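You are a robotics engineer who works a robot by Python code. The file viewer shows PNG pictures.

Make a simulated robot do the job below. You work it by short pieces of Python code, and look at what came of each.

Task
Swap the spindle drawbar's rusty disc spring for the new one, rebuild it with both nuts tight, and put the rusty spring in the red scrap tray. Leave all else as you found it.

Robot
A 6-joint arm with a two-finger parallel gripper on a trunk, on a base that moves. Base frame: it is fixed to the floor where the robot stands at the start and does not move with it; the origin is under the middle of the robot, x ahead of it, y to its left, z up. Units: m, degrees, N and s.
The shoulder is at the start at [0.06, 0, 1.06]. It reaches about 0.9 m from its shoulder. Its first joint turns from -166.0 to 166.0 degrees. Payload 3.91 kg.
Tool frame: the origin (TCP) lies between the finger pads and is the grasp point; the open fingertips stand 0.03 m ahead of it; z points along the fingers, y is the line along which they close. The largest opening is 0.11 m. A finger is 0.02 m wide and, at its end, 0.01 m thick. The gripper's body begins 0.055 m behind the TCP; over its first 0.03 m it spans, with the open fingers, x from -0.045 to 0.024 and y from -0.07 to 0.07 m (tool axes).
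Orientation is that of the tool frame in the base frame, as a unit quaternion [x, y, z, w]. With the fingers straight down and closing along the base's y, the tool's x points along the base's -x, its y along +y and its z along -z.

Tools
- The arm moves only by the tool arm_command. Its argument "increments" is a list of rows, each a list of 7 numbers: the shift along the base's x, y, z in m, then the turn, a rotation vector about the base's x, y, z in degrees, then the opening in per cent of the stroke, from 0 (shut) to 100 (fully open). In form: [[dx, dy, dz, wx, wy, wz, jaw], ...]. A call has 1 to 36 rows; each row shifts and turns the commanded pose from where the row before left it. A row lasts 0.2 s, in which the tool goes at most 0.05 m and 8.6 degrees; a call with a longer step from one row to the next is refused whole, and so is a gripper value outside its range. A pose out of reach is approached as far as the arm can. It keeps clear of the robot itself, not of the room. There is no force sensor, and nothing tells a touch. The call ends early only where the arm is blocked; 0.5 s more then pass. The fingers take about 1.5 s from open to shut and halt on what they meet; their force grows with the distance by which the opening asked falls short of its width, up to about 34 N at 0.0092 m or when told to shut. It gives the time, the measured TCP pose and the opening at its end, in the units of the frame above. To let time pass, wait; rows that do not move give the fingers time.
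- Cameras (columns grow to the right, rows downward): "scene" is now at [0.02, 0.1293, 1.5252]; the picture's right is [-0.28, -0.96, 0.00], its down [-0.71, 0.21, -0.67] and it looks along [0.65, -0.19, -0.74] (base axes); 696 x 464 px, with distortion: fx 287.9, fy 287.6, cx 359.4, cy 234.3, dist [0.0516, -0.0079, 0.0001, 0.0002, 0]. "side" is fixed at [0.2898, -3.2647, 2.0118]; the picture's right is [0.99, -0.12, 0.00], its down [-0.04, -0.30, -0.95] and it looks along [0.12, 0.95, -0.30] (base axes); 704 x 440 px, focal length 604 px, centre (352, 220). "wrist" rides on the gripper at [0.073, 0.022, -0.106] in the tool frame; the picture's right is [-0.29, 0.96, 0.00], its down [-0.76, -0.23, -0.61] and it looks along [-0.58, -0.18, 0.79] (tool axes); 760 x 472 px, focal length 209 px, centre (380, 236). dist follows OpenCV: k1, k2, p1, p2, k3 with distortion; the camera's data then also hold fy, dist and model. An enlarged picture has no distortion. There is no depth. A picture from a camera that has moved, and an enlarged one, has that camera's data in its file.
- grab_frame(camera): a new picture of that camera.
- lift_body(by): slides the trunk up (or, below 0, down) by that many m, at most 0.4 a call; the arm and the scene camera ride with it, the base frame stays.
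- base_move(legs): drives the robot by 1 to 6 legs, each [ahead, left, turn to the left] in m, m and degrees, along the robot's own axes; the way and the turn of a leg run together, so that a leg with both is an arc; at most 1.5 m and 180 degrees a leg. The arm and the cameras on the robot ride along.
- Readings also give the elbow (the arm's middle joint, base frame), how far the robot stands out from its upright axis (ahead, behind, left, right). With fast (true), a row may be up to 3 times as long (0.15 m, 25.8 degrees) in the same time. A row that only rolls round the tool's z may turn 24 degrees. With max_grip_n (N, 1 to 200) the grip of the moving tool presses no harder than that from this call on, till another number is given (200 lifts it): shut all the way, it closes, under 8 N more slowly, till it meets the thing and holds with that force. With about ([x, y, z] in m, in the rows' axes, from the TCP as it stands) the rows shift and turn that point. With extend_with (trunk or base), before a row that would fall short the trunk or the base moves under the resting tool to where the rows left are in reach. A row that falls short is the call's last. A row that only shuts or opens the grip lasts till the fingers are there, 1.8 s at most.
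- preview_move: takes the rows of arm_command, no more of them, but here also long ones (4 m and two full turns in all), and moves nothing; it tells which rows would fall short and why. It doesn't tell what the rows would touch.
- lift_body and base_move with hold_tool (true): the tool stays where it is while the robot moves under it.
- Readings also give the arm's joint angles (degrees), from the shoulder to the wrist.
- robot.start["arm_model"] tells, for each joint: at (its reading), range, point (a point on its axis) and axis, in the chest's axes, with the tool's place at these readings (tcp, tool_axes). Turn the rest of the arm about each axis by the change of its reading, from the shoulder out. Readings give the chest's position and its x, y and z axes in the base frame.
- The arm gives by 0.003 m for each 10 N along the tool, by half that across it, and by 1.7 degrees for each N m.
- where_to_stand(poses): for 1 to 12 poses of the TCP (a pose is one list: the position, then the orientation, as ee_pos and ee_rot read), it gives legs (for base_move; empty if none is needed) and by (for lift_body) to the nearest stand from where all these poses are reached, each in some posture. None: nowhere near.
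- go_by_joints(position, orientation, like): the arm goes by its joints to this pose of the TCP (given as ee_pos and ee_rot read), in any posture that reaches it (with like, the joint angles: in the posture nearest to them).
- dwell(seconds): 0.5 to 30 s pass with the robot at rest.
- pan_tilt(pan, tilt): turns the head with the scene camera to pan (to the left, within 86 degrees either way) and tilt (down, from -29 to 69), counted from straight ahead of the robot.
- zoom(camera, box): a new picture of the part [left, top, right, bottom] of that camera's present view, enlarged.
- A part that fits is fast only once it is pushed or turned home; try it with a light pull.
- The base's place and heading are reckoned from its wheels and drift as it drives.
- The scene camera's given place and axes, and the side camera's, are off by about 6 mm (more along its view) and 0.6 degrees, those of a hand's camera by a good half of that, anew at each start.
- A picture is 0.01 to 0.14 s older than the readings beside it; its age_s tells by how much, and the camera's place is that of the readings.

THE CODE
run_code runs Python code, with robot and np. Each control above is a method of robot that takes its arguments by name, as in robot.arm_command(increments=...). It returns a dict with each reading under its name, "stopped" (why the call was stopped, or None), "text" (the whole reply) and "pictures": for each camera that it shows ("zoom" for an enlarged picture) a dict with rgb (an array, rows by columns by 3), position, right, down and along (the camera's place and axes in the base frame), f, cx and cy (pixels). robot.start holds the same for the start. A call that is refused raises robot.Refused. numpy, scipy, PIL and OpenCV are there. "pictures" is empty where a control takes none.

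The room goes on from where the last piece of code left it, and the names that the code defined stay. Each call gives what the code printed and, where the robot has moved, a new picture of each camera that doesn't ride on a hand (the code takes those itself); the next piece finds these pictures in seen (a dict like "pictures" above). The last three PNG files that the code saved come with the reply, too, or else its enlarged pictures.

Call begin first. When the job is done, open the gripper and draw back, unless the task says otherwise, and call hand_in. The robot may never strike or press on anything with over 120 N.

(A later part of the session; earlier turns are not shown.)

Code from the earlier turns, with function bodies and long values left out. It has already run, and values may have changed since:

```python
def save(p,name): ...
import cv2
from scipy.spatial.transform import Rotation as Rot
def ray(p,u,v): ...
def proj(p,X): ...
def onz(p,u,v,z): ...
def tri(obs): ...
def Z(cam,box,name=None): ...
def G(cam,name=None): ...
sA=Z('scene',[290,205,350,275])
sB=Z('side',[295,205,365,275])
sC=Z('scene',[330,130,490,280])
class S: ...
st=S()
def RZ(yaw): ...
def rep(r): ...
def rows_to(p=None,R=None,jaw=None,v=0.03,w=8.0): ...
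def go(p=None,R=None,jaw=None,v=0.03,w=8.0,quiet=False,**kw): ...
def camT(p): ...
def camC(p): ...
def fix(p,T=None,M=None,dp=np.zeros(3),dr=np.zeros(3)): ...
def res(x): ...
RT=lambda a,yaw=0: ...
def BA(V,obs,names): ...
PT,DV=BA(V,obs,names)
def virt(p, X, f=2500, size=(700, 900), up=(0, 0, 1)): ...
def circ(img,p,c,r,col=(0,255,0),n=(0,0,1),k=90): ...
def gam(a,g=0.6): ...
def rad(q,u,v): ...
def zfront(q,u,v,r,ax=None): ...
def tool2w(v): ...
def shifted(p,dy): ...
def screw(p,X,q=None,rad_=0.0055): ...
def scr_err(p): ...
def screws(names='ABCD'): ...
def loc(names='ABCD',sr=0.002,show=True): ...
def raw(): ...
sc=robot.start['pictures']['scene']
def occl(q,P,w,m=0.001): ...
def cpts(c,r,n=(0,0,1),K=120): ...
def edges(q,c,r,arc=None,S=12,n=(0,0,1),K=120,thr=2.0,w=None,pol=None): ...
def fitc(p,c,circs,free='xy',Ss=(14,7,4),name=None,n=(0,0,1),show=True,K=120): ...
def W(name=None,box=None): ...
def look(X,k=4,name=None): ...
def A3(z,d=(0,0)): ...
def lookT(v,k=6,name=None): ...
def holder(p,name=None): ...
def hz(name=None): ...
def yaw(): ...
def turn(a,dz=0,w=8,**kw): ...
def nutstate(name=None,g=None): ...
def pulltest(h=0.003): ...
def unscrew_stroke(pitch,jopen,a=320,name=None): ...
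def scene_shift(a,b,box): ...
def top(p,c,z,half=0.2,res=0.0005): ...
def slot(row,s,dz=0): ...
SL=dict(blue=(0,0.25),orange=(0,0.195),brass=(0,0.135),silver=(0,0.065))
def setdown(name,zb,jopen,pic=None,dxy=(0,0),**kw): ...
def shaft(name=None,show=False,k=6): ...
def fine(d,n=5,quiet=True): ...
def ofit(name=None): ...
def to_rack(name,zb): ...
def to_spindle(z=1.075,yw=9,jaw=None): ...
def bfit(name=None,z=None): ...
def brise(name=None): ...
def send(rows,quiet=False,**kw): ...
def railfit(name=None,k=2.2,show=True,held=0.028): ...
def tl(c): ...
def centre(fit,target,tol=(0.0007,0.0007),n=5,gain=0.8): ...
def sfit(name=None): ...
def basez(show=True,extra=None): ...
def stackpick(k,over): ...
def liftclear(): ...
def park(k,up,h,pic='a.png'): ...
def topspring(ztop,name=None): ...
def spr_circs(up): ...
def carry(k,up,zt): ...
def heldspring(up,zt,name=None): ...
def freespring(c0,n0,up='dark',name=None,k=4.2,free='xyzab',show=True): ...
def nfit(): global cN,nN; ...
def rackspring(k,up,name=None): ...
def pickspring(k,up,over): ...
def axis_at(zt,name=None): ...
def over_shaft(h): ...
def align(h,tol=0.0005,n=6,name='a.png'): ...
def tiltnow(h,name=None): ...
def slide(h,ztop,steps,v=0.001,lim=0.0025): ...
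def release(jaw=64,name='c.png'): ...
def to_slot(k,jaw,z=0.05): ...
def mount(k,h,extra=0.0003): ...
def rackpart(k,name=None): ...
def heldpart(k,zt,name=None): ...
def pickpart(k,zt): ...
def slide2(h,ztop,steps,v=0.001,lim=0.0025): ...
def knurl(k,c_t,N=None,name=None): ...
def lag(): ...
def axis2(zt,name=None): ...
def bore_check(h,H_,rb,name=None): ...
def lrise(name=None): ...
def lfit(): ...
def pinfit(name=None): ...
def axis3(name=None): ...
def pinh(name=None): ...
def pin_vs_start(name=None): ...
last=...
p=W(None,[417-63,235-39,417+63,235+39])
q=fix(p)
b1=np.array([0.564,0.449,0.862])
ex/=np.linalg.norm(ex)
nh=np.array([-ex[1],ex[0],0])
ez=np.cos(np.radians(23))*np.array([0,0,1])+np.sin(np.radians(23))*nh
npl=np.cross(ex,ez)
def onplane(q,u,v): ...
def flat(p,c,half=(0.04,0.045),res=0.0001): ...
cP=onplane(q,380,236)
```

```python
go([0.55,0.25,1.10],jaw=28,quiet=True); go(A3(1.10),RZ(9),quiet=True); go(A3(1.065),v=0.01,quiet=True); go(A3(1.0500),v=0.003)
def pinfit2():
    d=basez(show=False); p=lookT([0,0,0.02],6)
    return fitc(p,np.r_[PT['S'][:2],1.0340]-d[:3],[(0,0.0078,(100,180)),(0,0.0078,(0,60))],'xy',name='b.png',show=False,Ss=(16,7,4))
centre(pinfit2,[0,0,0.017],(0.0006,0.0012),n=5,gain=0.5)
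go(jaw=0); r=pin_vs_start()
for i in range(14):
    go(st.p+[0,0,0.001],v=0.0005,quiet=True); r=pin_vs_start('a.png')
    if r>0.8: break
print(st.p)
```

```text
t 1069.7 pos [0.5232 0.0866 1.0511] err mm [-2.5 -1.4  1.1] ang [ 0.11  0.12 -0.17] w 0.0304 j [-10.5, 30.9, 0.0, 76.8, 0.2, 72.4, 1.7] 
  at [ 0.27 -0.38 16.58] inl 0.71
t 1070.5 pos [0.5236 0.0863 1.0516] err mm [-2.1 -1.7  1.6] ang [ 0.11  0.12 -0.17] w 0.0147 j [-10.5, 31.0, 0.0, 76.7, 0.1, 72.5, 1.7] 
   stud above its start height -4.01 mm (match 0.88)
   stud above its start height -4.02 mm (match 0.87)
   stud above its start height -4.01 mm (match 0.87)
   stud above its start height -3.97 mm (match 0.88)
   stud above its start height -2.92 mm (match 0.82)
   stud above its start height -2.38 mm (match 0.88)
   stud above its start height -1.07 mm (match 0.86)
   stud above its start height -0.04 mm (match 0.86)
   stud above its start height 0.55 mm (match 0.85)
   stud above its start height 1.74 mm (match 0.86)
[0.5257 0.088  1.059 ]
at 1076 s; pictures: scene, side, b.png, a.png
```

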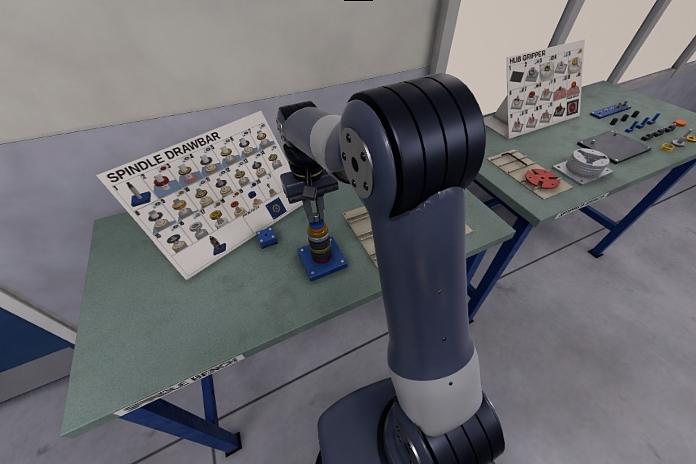

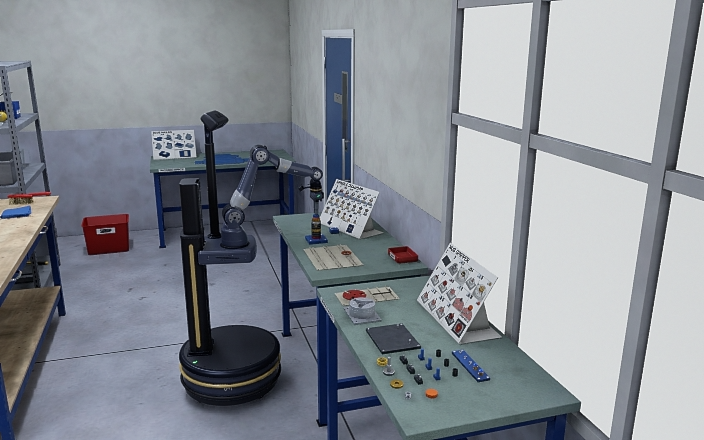

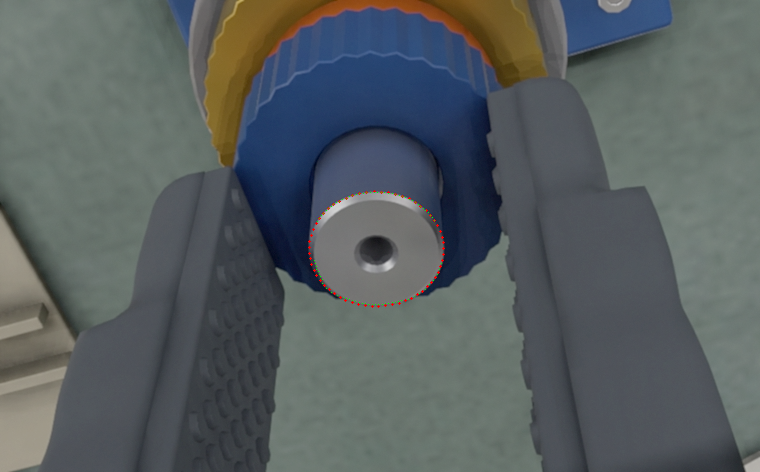

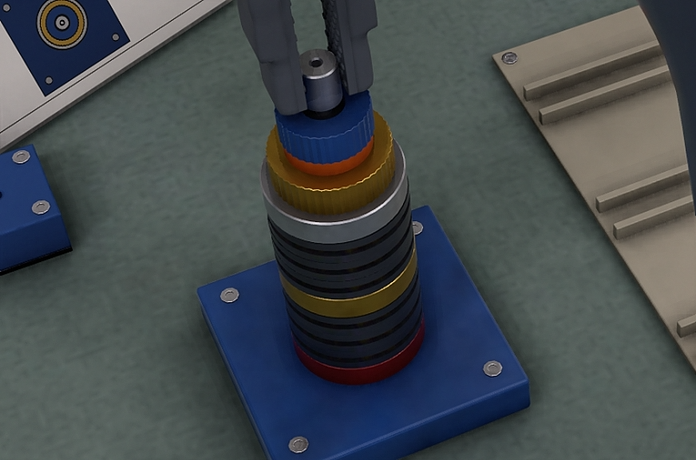

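```python
go(st.p-[0,0,0.004],v=0.001,quiet=True); r=pin_vs_start()
for i in range(25):
    if r<0.1: break
    go(st.p-[0,0,0.0006 if r>1.2 else 0.0003],v=0.0002,quiet=True); r=pin_vs_start()
print(st.p)
go(st.p+[0,0,0.002],v=0.001,quiet=True); pin_vs_start(); go(jaw=28); go(A3(1.10),v=0.008,quiet=True); pin_vs_start()
s=Z('scene',[290,205,350,275]); save(np.vstack([gam(sA['rgb'],0.7),gam(s['rgb'],0.7)]),'a.png'); lrise()
```

```text
stud above its start height 1.74 mm (match 0.87)
   stud above its start height 1.69 mm (match 0.84)
   stud above its start height 1.73 mm (match 0.84)
   stud above its start height 1.66 mm (match 0.85)
   stud above its start height 1.64 mm (match 0.85)
   stud above its start height 1.59 mm (match 0.79)
   stud above its start height 0.74 mm (match 0.84)
   stud above its start height 0.71 mm (match 0.83)
   stud above its start height 0.68 mm (match 0.82)
   stud above its start height -0.35 mm (match 0.82)
[0.5257 0.088  1.0505]
   stud above its start height -0.38 mm (match 0.85)
t 1083.9 pos [0.5245 0.0878 1.0536] err mm [-1.2 -0.2  1.1] ang [ 0.11  0.12 -0.17] w 0.0305 j [-10.5, 30.6, 0.0, 76.7, 0.1, 72.6, 1.7] 
   stud above its start height -0.38 mm (match 0.96)
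lock nut rise -54.52 mm (match 0.35), ref -0.08
at 1086 s; pictures: scene, side, a.png
```

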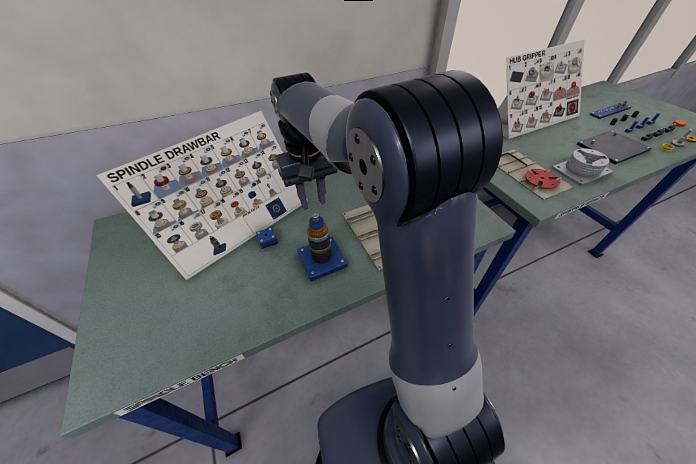

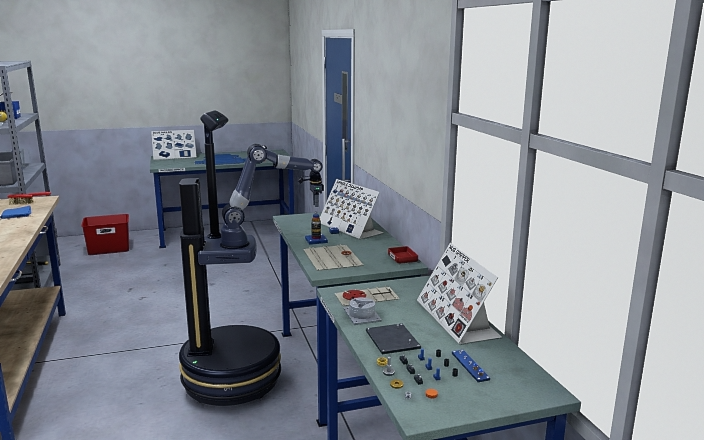

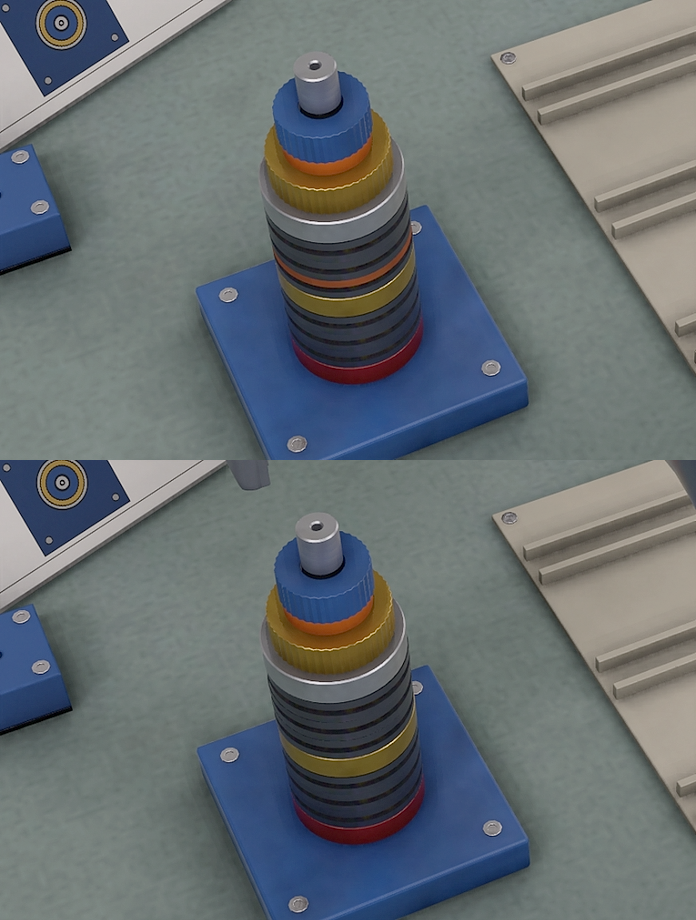

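```python
off=np.array([-0.014,0,0])
print('leg near right foot',onz(sc,437,337,0.0),'near left',onz(sc,232,450,0.0))
for n,(u,v) in dict(a=(188,47),b=(287,20),c=(335,62),d=(225,93)).items(): print('tray rim',n,onz(sC,u,v,0.895)+off)
print('tray bottom near',onz(sC,226,113,0.86)+off,onz(sC,333,84,0.86)+off)
go([0.50,-0.10,1.10],RZ(9),quiet=True)
save(G('wrist'),'a.png'); Z('side',[170,200,370,420],'b.png')
TR=np.array([0.985,-0.254,0.895])
for a in (0,25,35):
    print(a,robot.where_to_stand(poses=[list(TR)+list(RT(a,-12).as_quat())])['text'])
```

```text
leg near right foot [ 0.5197 -0.4537  0.    ] near left [0.3353 0.5907 0.    ]
tray rim a [ 1.0322 -0.1665  0.895 ]
tray rim b [ 1.0609 -0.3183  0.895 ]
tray rim c [ 0.942  -0.3407  0.895 ]
tray rim d [ 0.9148 -0.1806  0.895 ]
tray bottom near [ 0.9215 -0.1851  0.86  ] [ 0.9444 -0.3432  0.86  ]
0 legs: [[0.375, -0.075, 0.0]]
by: -0.2
25 legs: [[0.375, -0.075, 0.0]]
by: -0.2
35 legs: [[0.3, -0.15, 0.0]]
by: -0.2
at 1088 s; pictures: scene, side, a.png, b.png
```

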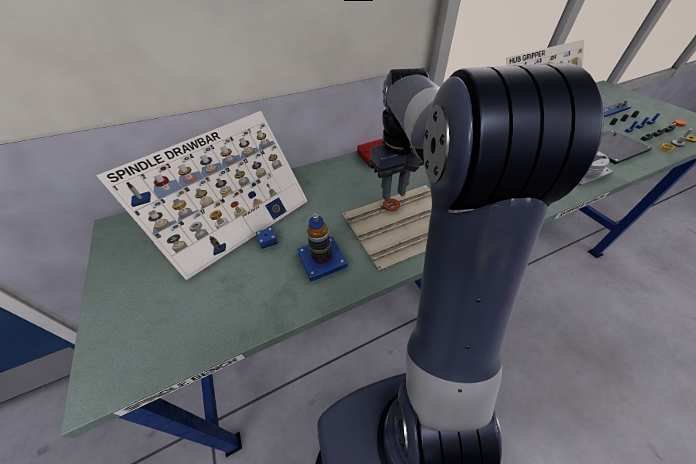

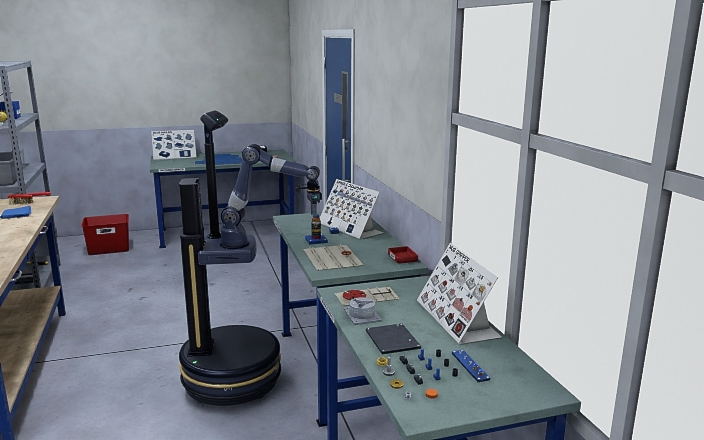

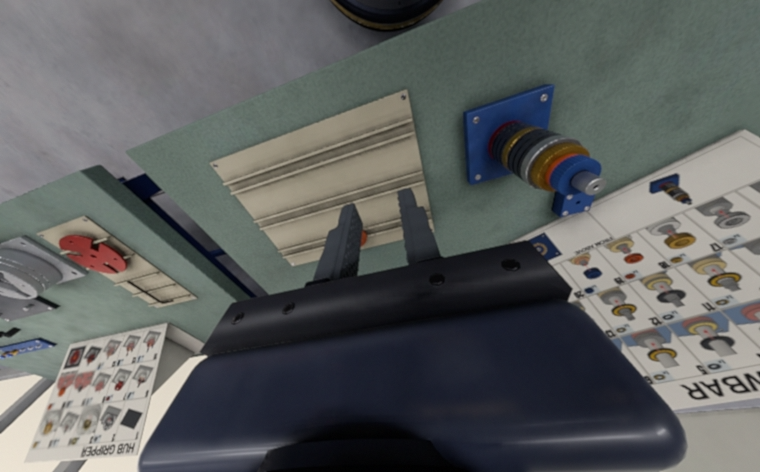

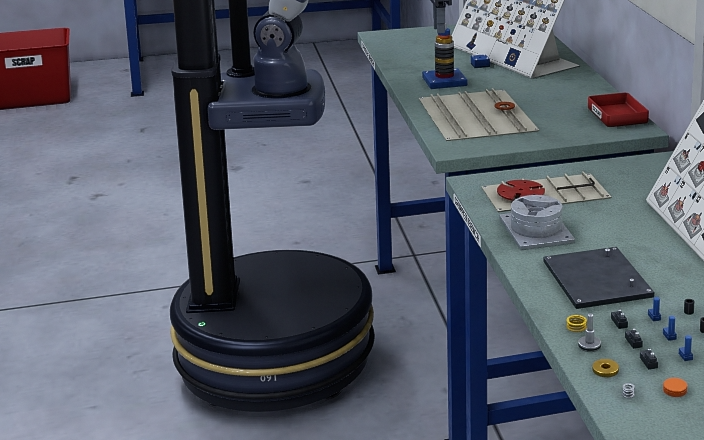

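```python
RP=RT(32,-81); t=slot(*SL[11]); hr=np.array([0.005,0,0.026])   # rim's mid-height in the tool frame
go([0.60,-0.15,1.03],RZ(-81),jaw=64,quiet=True)
go(t+[0,0,0.0034+0.06]-RP.apply(hr),RP,v=0.015,w=4)
go(t+[0,0,0.0034+0.02]-RP.apply(hr),v=0.008,quiet=True)
def rfit():
    c=rackspring(11,'dark','a.png'); return c-[0,0,0.00225]
c=rfit(); print(c); go(c+[0,0,0.004]-RP.apply(hr),v=0.004,quiet=True)
c=rfit(); go(c-RP.apply(hr),v=0.0015,quiet=True)
c=centre(rfit,hr,(0.001,0.0008),n=5,gain=0.6)
go(jaw=0); go(st.p+[0,0,0.012],v=0.002,quiet=True); go(st.p+[0,0,0.04],v=0.01)
c,n=freespring(tool2w(hr)+[0,0,0.00225],np.array([0,0,1.]),name='b.png'); print(tl(c))
```

```text
t 1093.0 pos [ 0.6653 -0.1674  0.9592] err mm [-2.  -0.3  0.6] ang [0.04 0.1  0.17] w 0.0707 j [5.9, 56.9, 0.0, 54.3, -34.6, 64.2, 89.1] 
   z by rails 0.8755, by size 0.8755 (inl 0.79)
[ 0.6687 -0.1773  0.8732]
   z by rails 0.8763, by size 0.8760 (inl 0.79)
   z by rails 0.8767, by size 0.8765 (inl 0.79)
  at [ 4.8  -0.27 25.66] inl 0.95
t 1098.2 pos [ 0.6676 -0.1694  0.9009] err mm [-0.5 -0.9  2.2] ang [-0.23  0.18  0.23] w 0.0551 j [6.0, 62.2, 0.0, 55.2, -36.5, 59.2, 93.0] 
t 1101.1 pos [ 0.6688 -0.17    0.9506] err mm [ 0.7 -1.5 -0.1] ang [0.18 0.31 0.29] w 0.0551 j [6.0, 57.9, 0.0, 53.8, -34.7, 63.7, 89.2] 
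spring [ 0.6694 -0.1776  0.9288] n [-0.001 -0.008  1.   ] tilt 0.5 rack n,s: 0.1605 0.1561 inl 0.84 166
[ 3.81 -0.11 23.43]
at 1101 s; pictures: scene, side, a.png, b.png
```

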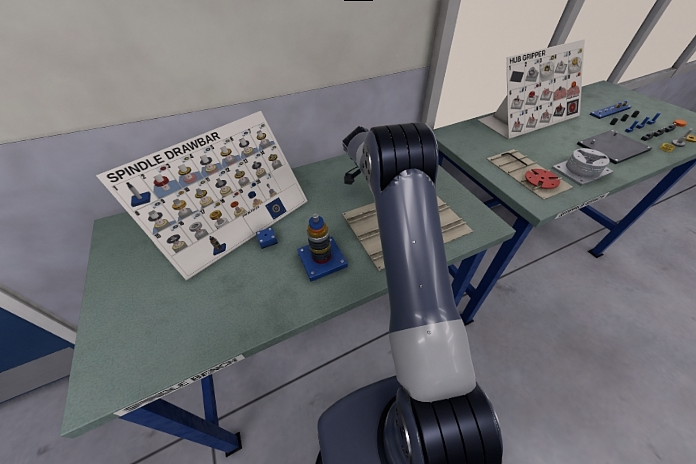

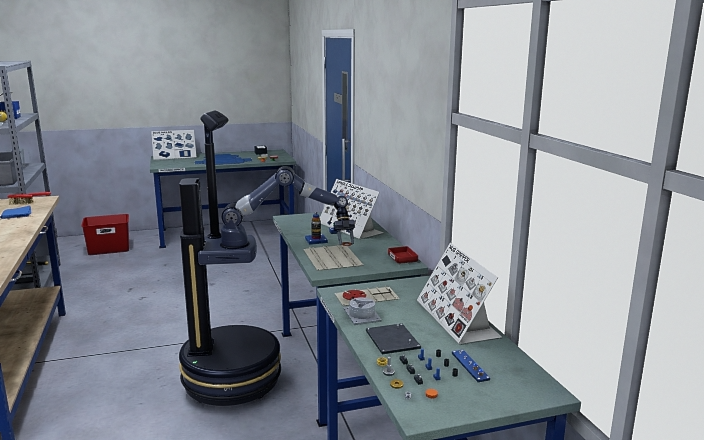

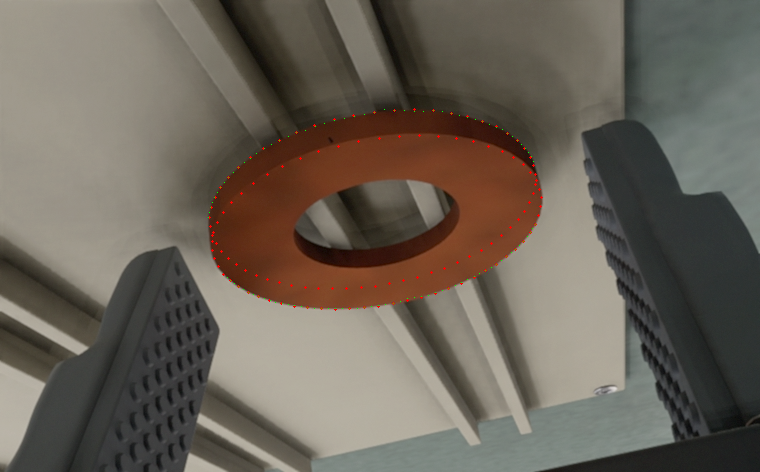

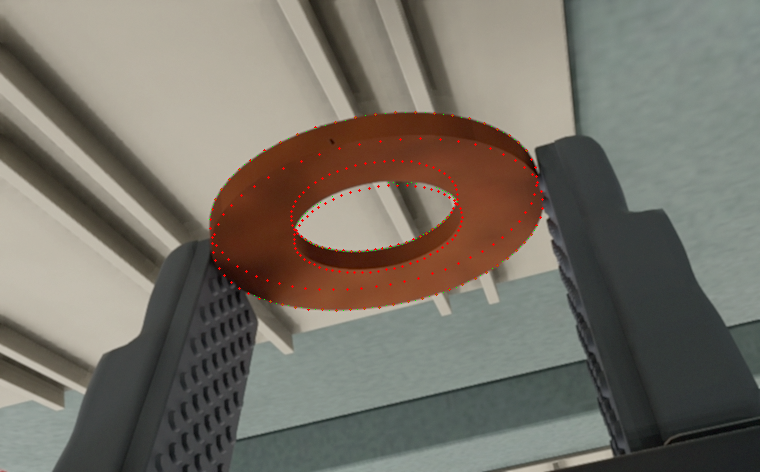

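```python
go([0.67,-0.15,1.0],v=0.015,quiet=True); go([0.67,-0.11,1.0],RT(32,-10),w=5)
e0=np.array(st.last['ee_pos'])
r=robot.base_move(legs=[[0.15,-0.128,0]]); print(r['text'])
x_,y_,hd=r['robot x, y, heading']; Rb=Rot.from_euler('z',hd-0.1,degrees=True)
st.p=Rb.apply(st.p-[-0.001,0.0001,0])+[x_,y_,0]; st.R=Rb*st.R; st.last=r; rep(r)
go([0.90,-0.24,0.99],v=0.015)
pT=look([0.985,-0.25,0.87],2.5,'a.png')
```

```text
t 1106.5 pos [ 0.6678 -0.1115  1.0043] err mm [-2.2 -1.5  4.3] ang [-0.18 -0.05 -0.19] w 0.0551 j [10.5, 41.8, 0.0, 74.1, 0.3, 32.0, -0.6] 
t: 1108.3
ee_pos: [0.8162, -0.2372, 1.0025]
ee_rot: [0.087, 0.958, -0.025, 0.273]
width: 0.0551
joint angles: [10.5, 41.8, 0.0, 74.1, 0.2, 32.1, -0.3]
elbow: [0.4235, -0.1683, 1.3504]
trunk travel left (down, up): [-0.5, 0.09]
robot x, y, heading: [0.1484, -0.1267, 0.1]
stands out: [0.699, 0.296, 0.296, 0.296]
chest position: [0.1488, -0.1245, 1.0606]
chest axes: [[1.0, -0.0013, -0.0011], [0.0013, 1.0, -0.0002], [0.0011, 0.0002, 1.0]]
head pan, tilt: [-16.5, 47.6]
t 1108.3 pos [ 0.8162 -0.2372  1.0025] err mm [-3.2 -0.4  2.5] ang [ 0.01  0.19 -0.38] w 0.0551 j [10.5, 41.8, 0.0, 74.1, 0.2, 32.1, -0.3] 
t 1109.9 pos [ 0.8957 -0.2409  0.9937] err mm [-4.3 -0.9  3.7] ang [ 0.01  0.19 -0.38] w 0.0551 j [9.3, 54.1, 0.0, 53.4, -0.8, 40.5, 1.4]
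at 1110 s; pictures: scene, side, a.png
```

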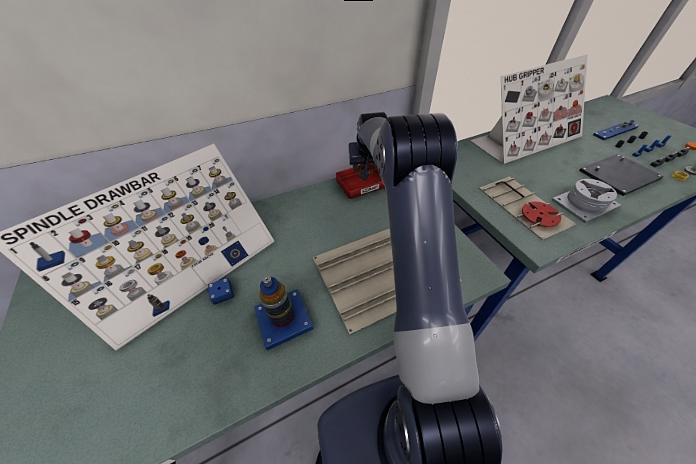

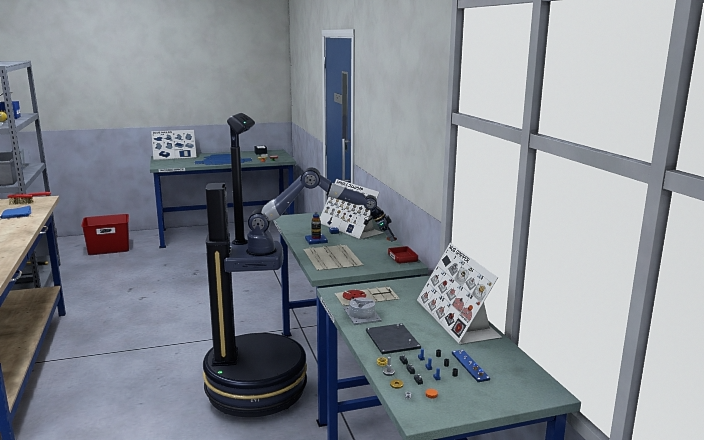

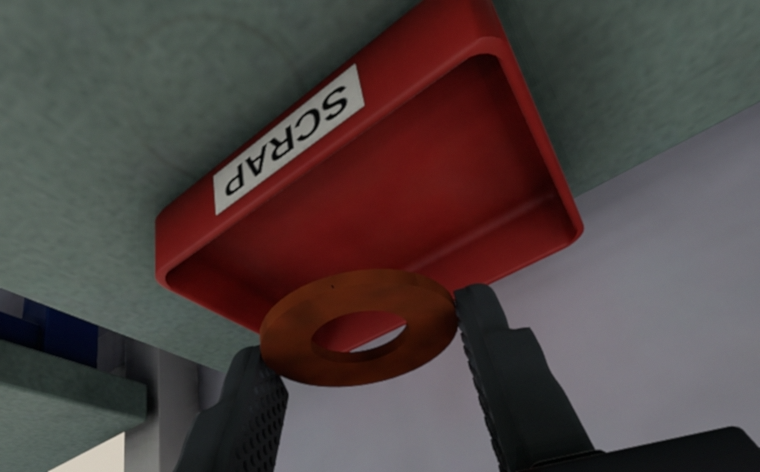

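```python
go([0.93,-0.21,1.03],v=0.012); pT2=look([0.985,-0.25,0.87],2.3); save(gam(pT2['rgb']),'a.png'); save(gam(pT['rgb']),'b.png')
for n,uv in dict(nl=(497,40),fl=(582,235),nr=(158,283)).items(): print(n,onz(fix(pT),*uv,0.895),proj(fix(pT2),onz(fix(pT),*uv,0.895)))
```

```text
t 1111.3 pos [ 0.9245 -0.2101  1.0318] err mm [-5.5 -0.1  1.8] ang [ 0.01  0.19 -0.38] w 0.0551 j [6.1, 56.1, 0.0, 42.5, -2.9, 49.5, 5.5] 
nl [ 0.9007 -0.1823  0.895 ] [426.7775   2.8543]
fl [ 1.0092 -0.164   0.895 ] [561.2314 230.1288]
nr [ 0.9273 -0.3335  0.895 ] [161.55   269.2184]
at 1111 s; pictures: scene, side, a.png, b.png
```

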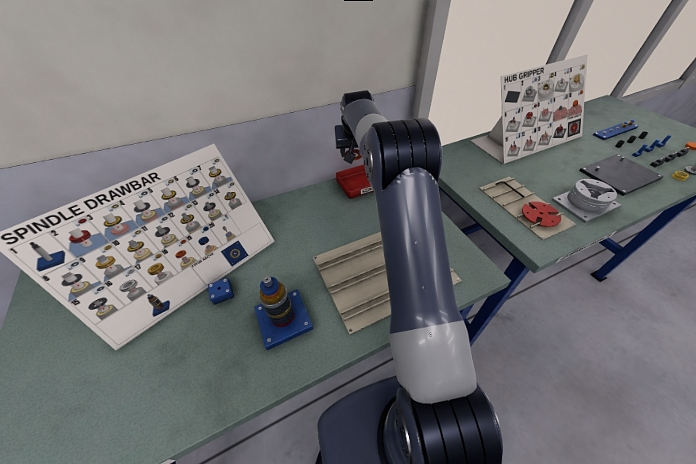

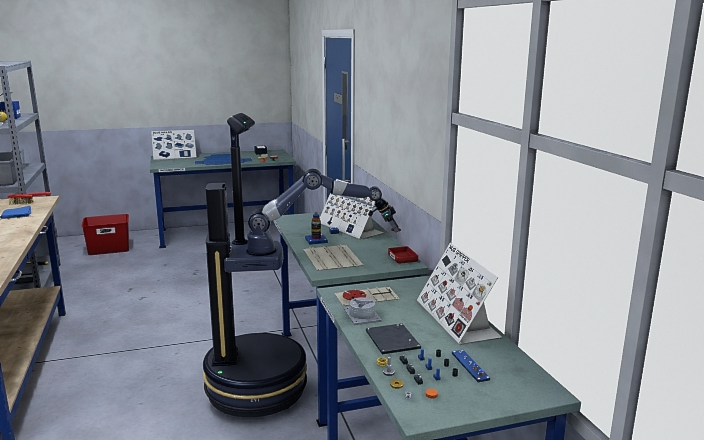

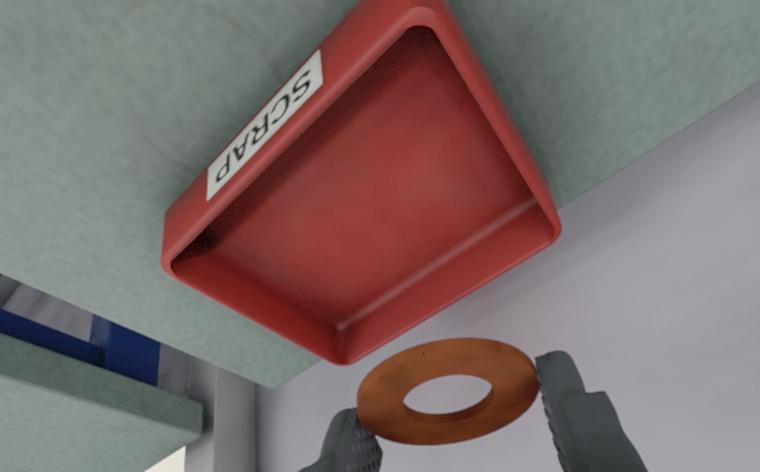

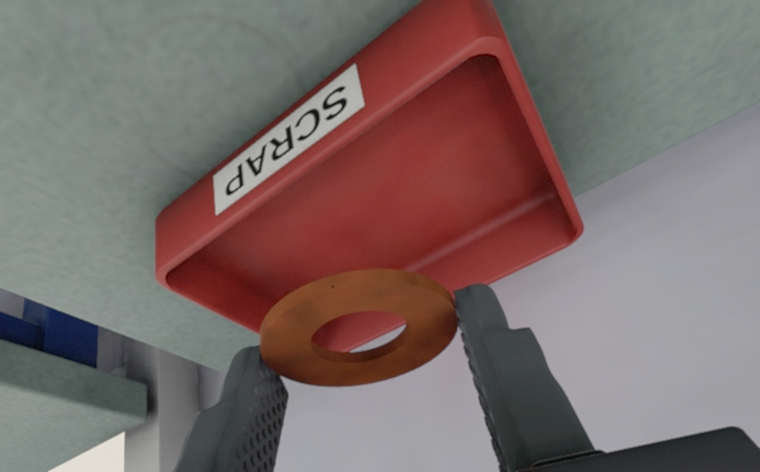

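```python
q1,q2=fix(pT),fix(pT2)
for n,a,b in [('label tl',(365,106),(324,83)),('label bl',(357,64),(320,49)),('label tr',(216,214),(207,201)),('label br',(213,176),(208,168)),('far left rim',(581,236),(560,236)),('near right rim',(158,281),(163,267)),('near left inner',(485,54),(420,25)),('floor far left',(553,195),(533,203))]:
    print(n,tri([(q1,*a),(q2,*b)]))
for z in (0.893,0.898):
    C_=[onz(q2,*uv,z) for uv in [(425,8),(560,236),(345,364),(163,267)]]; print(np.round(C_,4),np.mean(C_,0))
print('floor corners',onz(q2,340,327,0.863),onz(q2,533,203,0.863))
print('near bottom edge', onz(q1,156,218,0.860), tri([(q1,156,218),(q2,165,213)]))
```

```text
label tl (array([ 0.9075, -0.2255,  0.8848]), [0.0003, 0.0003])
label bl (array([ 0.9065, -0.225 ,  0.8664]), [0.0006, 0.0006])
label tr (array([ 0.9196, -0.2963,  0.8836]), [0.0004, 0.0004])
label br (array([ 0.9192, -0.2961,  0.864 ]), [0.0003, 0.0003])
far left rim (array([ 1.0144, -0.1646,  0.8925]), [0.0009, 0.0009])
near right rim (array([ 0.928 , -0.3339,  0.8931]), [0.0003, 0.0003])
near left inner (array([ 0.9055, -0.1865,  0.8923]), [0.0006, 0.0006])
floor far left (array([ 1.007 , -0.1714,  0.8714]), [0.0019, 0.0019])
[[ 0.9024 -0.1835  0.893 ]
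 [ 1.0146 -0.1654  0.893 ]
 [ 1.0381 -0.3132  0.893 ]
 [ 0.928  -0.3337  0.893 ]] [ 0.9708 -0.2489  0.893 ]
[[ 0.9001 -0.1831  0.898 ]
 [ 1.0093 -0.1654  0.898 ]
 [ 1.0321 -0.3093  0.898 ]
 [ 0.925  -0.3292  0.898 ]] [ 0.9666 -0.2467  0.898 ]
floor corners [ 1.0379 -0.3144  0.863 ] [ 1.0162 -0.1732  0.863 ]
near bottom edge [ 0.9268 -0.3337  0.86  ] (array([ 0.9265, -0.3334,  0.8604]), [0.0, 0.0])
at 1111 s; pictures: none, as the robot has not moved
```

```python
TC=np.array([0.971,-0.249,0.0]); hw=st.R.apply(hr)
go(TC+[0,0,0.95]-hw,v=0.015); go(TC+[0,0,0.885]-hw,v=0.008)
go(TC+[0,0,0.873]-hw,v=0.003); e1=st.last['ee_pos'][2]-st.p[2]
for i in range(3):
    go(st.p-[0,0,0.0015],v=0.0008)
    if st.last['ee_pos'][2]-st.p[2]>e1+0.0022: break
save(gam(lookT([0,0,0.027],3)['rgb']),'a.png')
go(jaw=62); save(gam(lookT([0,0,0.027],3)['rgb']),'b.png')
go(st.p+[0,0,0.02],v=0.005,quiet=True); go(st.p+[-0.02,0,0.10],v=0.015); save(gam(look([0.971,-0.249,0.87],2.5)['rgb']),'c.png')
```

```text
t 1112.8 pos [ 0.958  -0.2458  0.9772] err mm [-3.6  1.5  2.5] ang [ 0.01  0.19 -0.38] w 0.0551 j [9.0, 66.7, 0.0, 31.9, -0.9, 49.5, 1.7] 
t 1115.0 pos [ 0.9585 -0.2489  0.9127] err mm [-3.1 -1.6  3. ] ang [ 0.04 -0.07 -0.13] w 0.0551 j [9.2, 71.3, 0.0, 34.1, -0.8, 42.7, 1.5] 
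t 1116.3 pos [ 0.9587 -0.2485  0.8997] err mm [-2.9 -1.2  2. ] ang [ 0.04 -0.07 -0.13] w 0.0551 j [9.1, 72.2, 0.0, 34.3, -0.9, 41.4, 1.7] 
t 1117.1 pos [ 0.9579 -0.2477  0.8981] err mm [-3.7 -0.4  1.9] ang [ 0.08  0.07 -0.23] w 0.0551 j [9.1, 72.4, 0.0, 34.4, -0.9, 41.2, 1.7] 
t 1117.8 pos [ 0.9583 -0.249   0.8964] err mm [-3.3 -1.7  1.7] ang [ 0.08  0.07 -0.23] w 0.0551 j [9.1, 72.4, 0.0, 34.5, -0.9, 41.1, 1.6] 
t 1118.4 pos [ 0.9575 -0.249   0.8955] err mm [-4.1 -1.7  2.3] ang [ 0.08  0.07 -0.23] w 0.0551 j [9.1, 72.5, 0.0, 34.5, -0.9, 40.9, 1.7] 
t 1119.1 pos [ 0.9582 -0.2487  0.8953] err mm [-3.4 -1.4  2.1] ang [ 0.08  0.07 -0.23] w 0.0681 j [9.1, 72.7, 0.0, 34.2, -0.9, 41.1, 1.7] 
t 1122.1 pos [ 0.9378 -0.2484  1.0154] err mm [-3.8 -1.1  2.2] ang [ 0.08  0.07 -0.23] w 0.0681 j [9.4, 60.6, 0.0, 37.1, -0.6, 50.4, 1.1]
at 1122 s; pictures: scene, side, a.png, b.png, c.png
```

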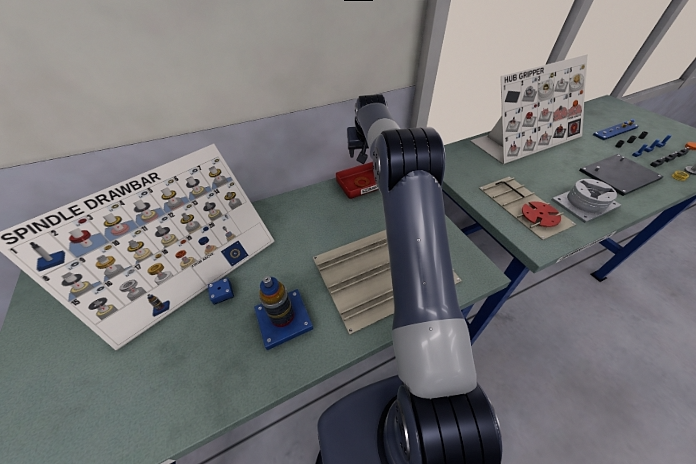

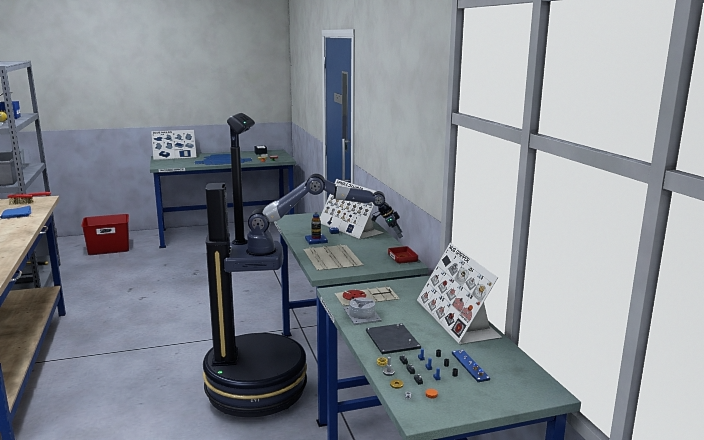

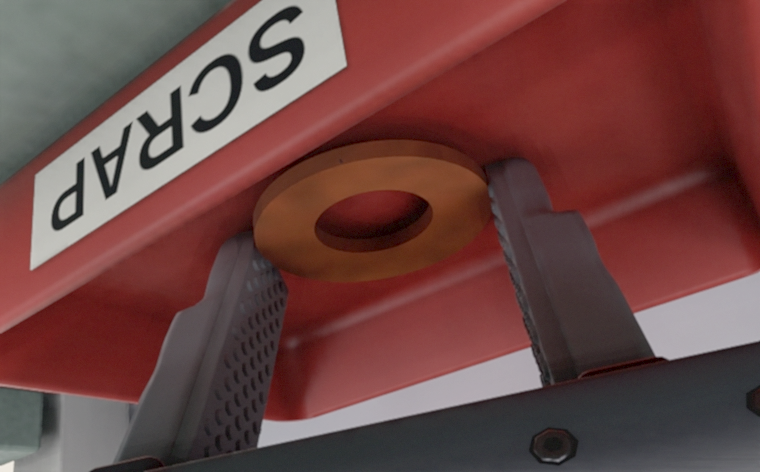

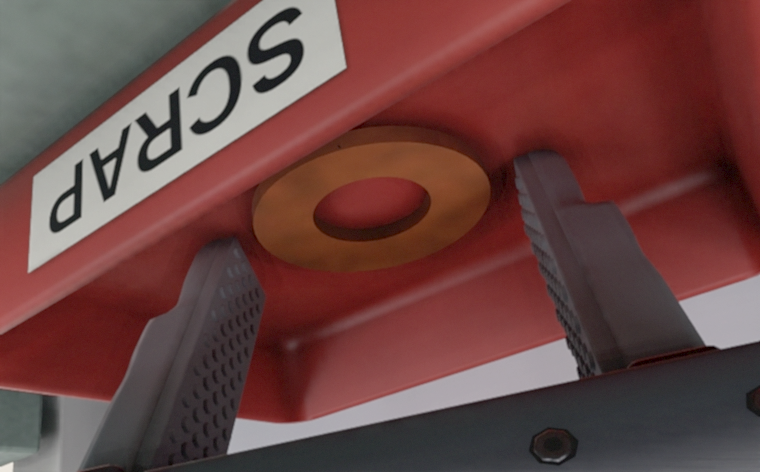

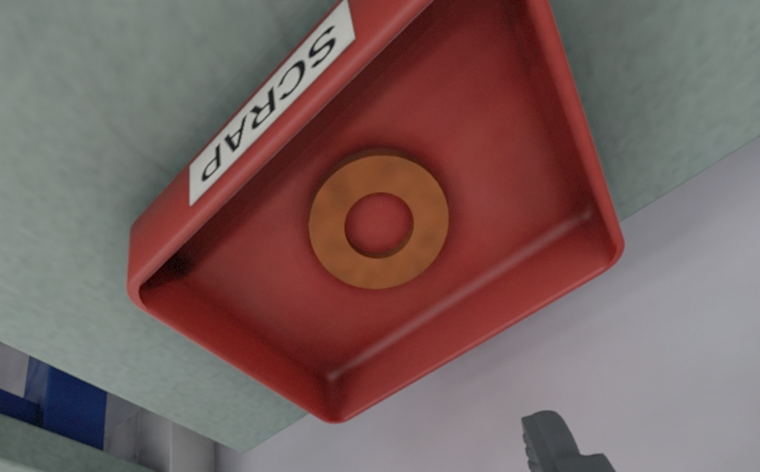

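```python
go([0.75,-0.27,1.12],RT(15,-5),jaw=100,v=0.025,w=4,quiet=True); go([0.50,-0.33,1.18],RZ(0),v=0.025,w=4)
r=robot.base_move(legs=[[-0.15,0.128,0]]); print(r['stopped'],r['robot x, y, heading'],r['ee_pos'],r['width'])
robot.dwell(seconds=3)
s=Z('scene',[290,205,350,275]); save(gam(s['rgb'],0.7),'a.png')
s=Z('side',[295,205,365,275]); save(np.vstack([gam(sB['rgb'],0.8),gam(s['rgb'],0.8)]),'b.png')
s=Z('scene',[240,125,490,290],'c.png')
```

```text
t 1127.8 pos [ 0.4973 -0.3322  1.182 ] err mm [-2.7 -2.2  2. ] ang [-0.11 -0.23 -0.23] w 0.1102 j [35.4, 7.8, 0.0, 83.5, 0.0, 88.5, -35.2] 
None [-0.005, 0.0058, -0.0] [0.3455, -0.2002, 1.1814] 0.1102
at 1133 s; pictures: scene, side, a.png, b.png, c.png
```

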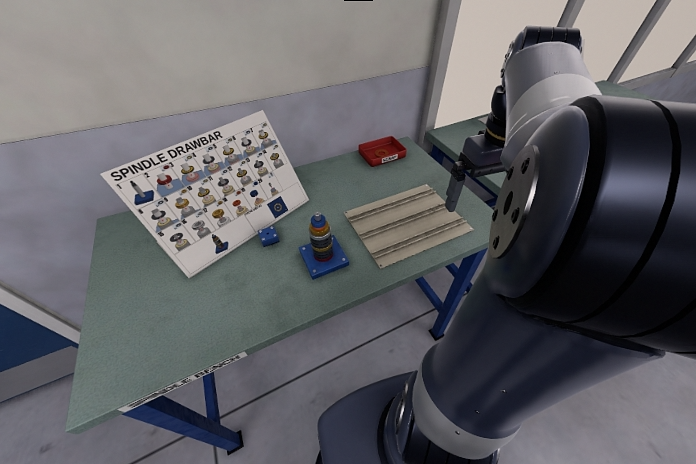

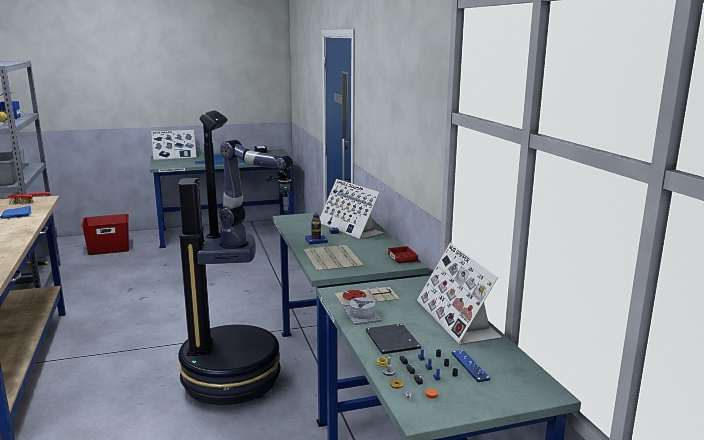

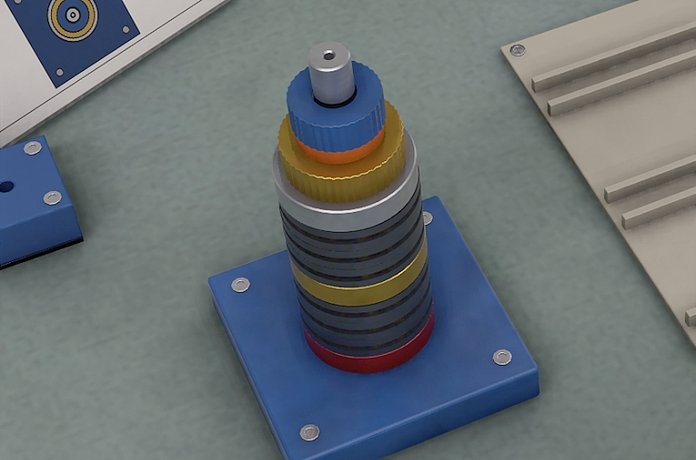

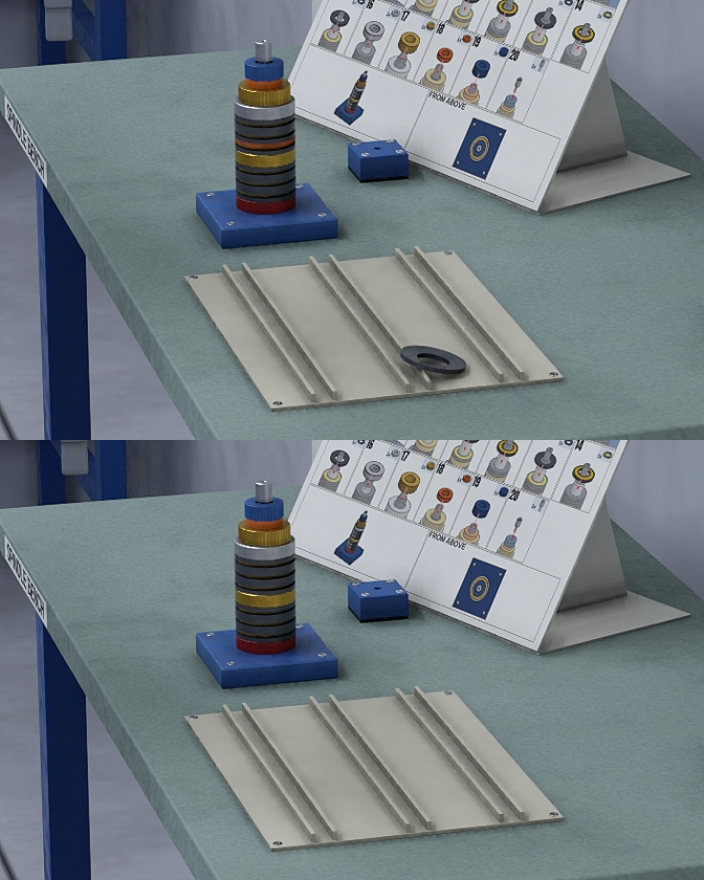

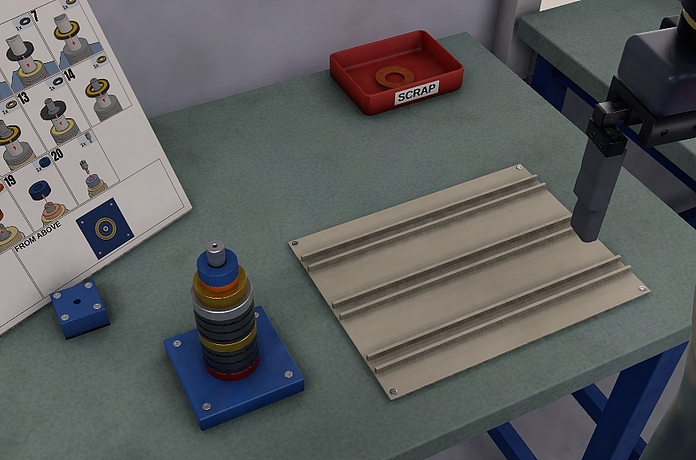

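Request:
hand_in()

```text
Handed in.
```

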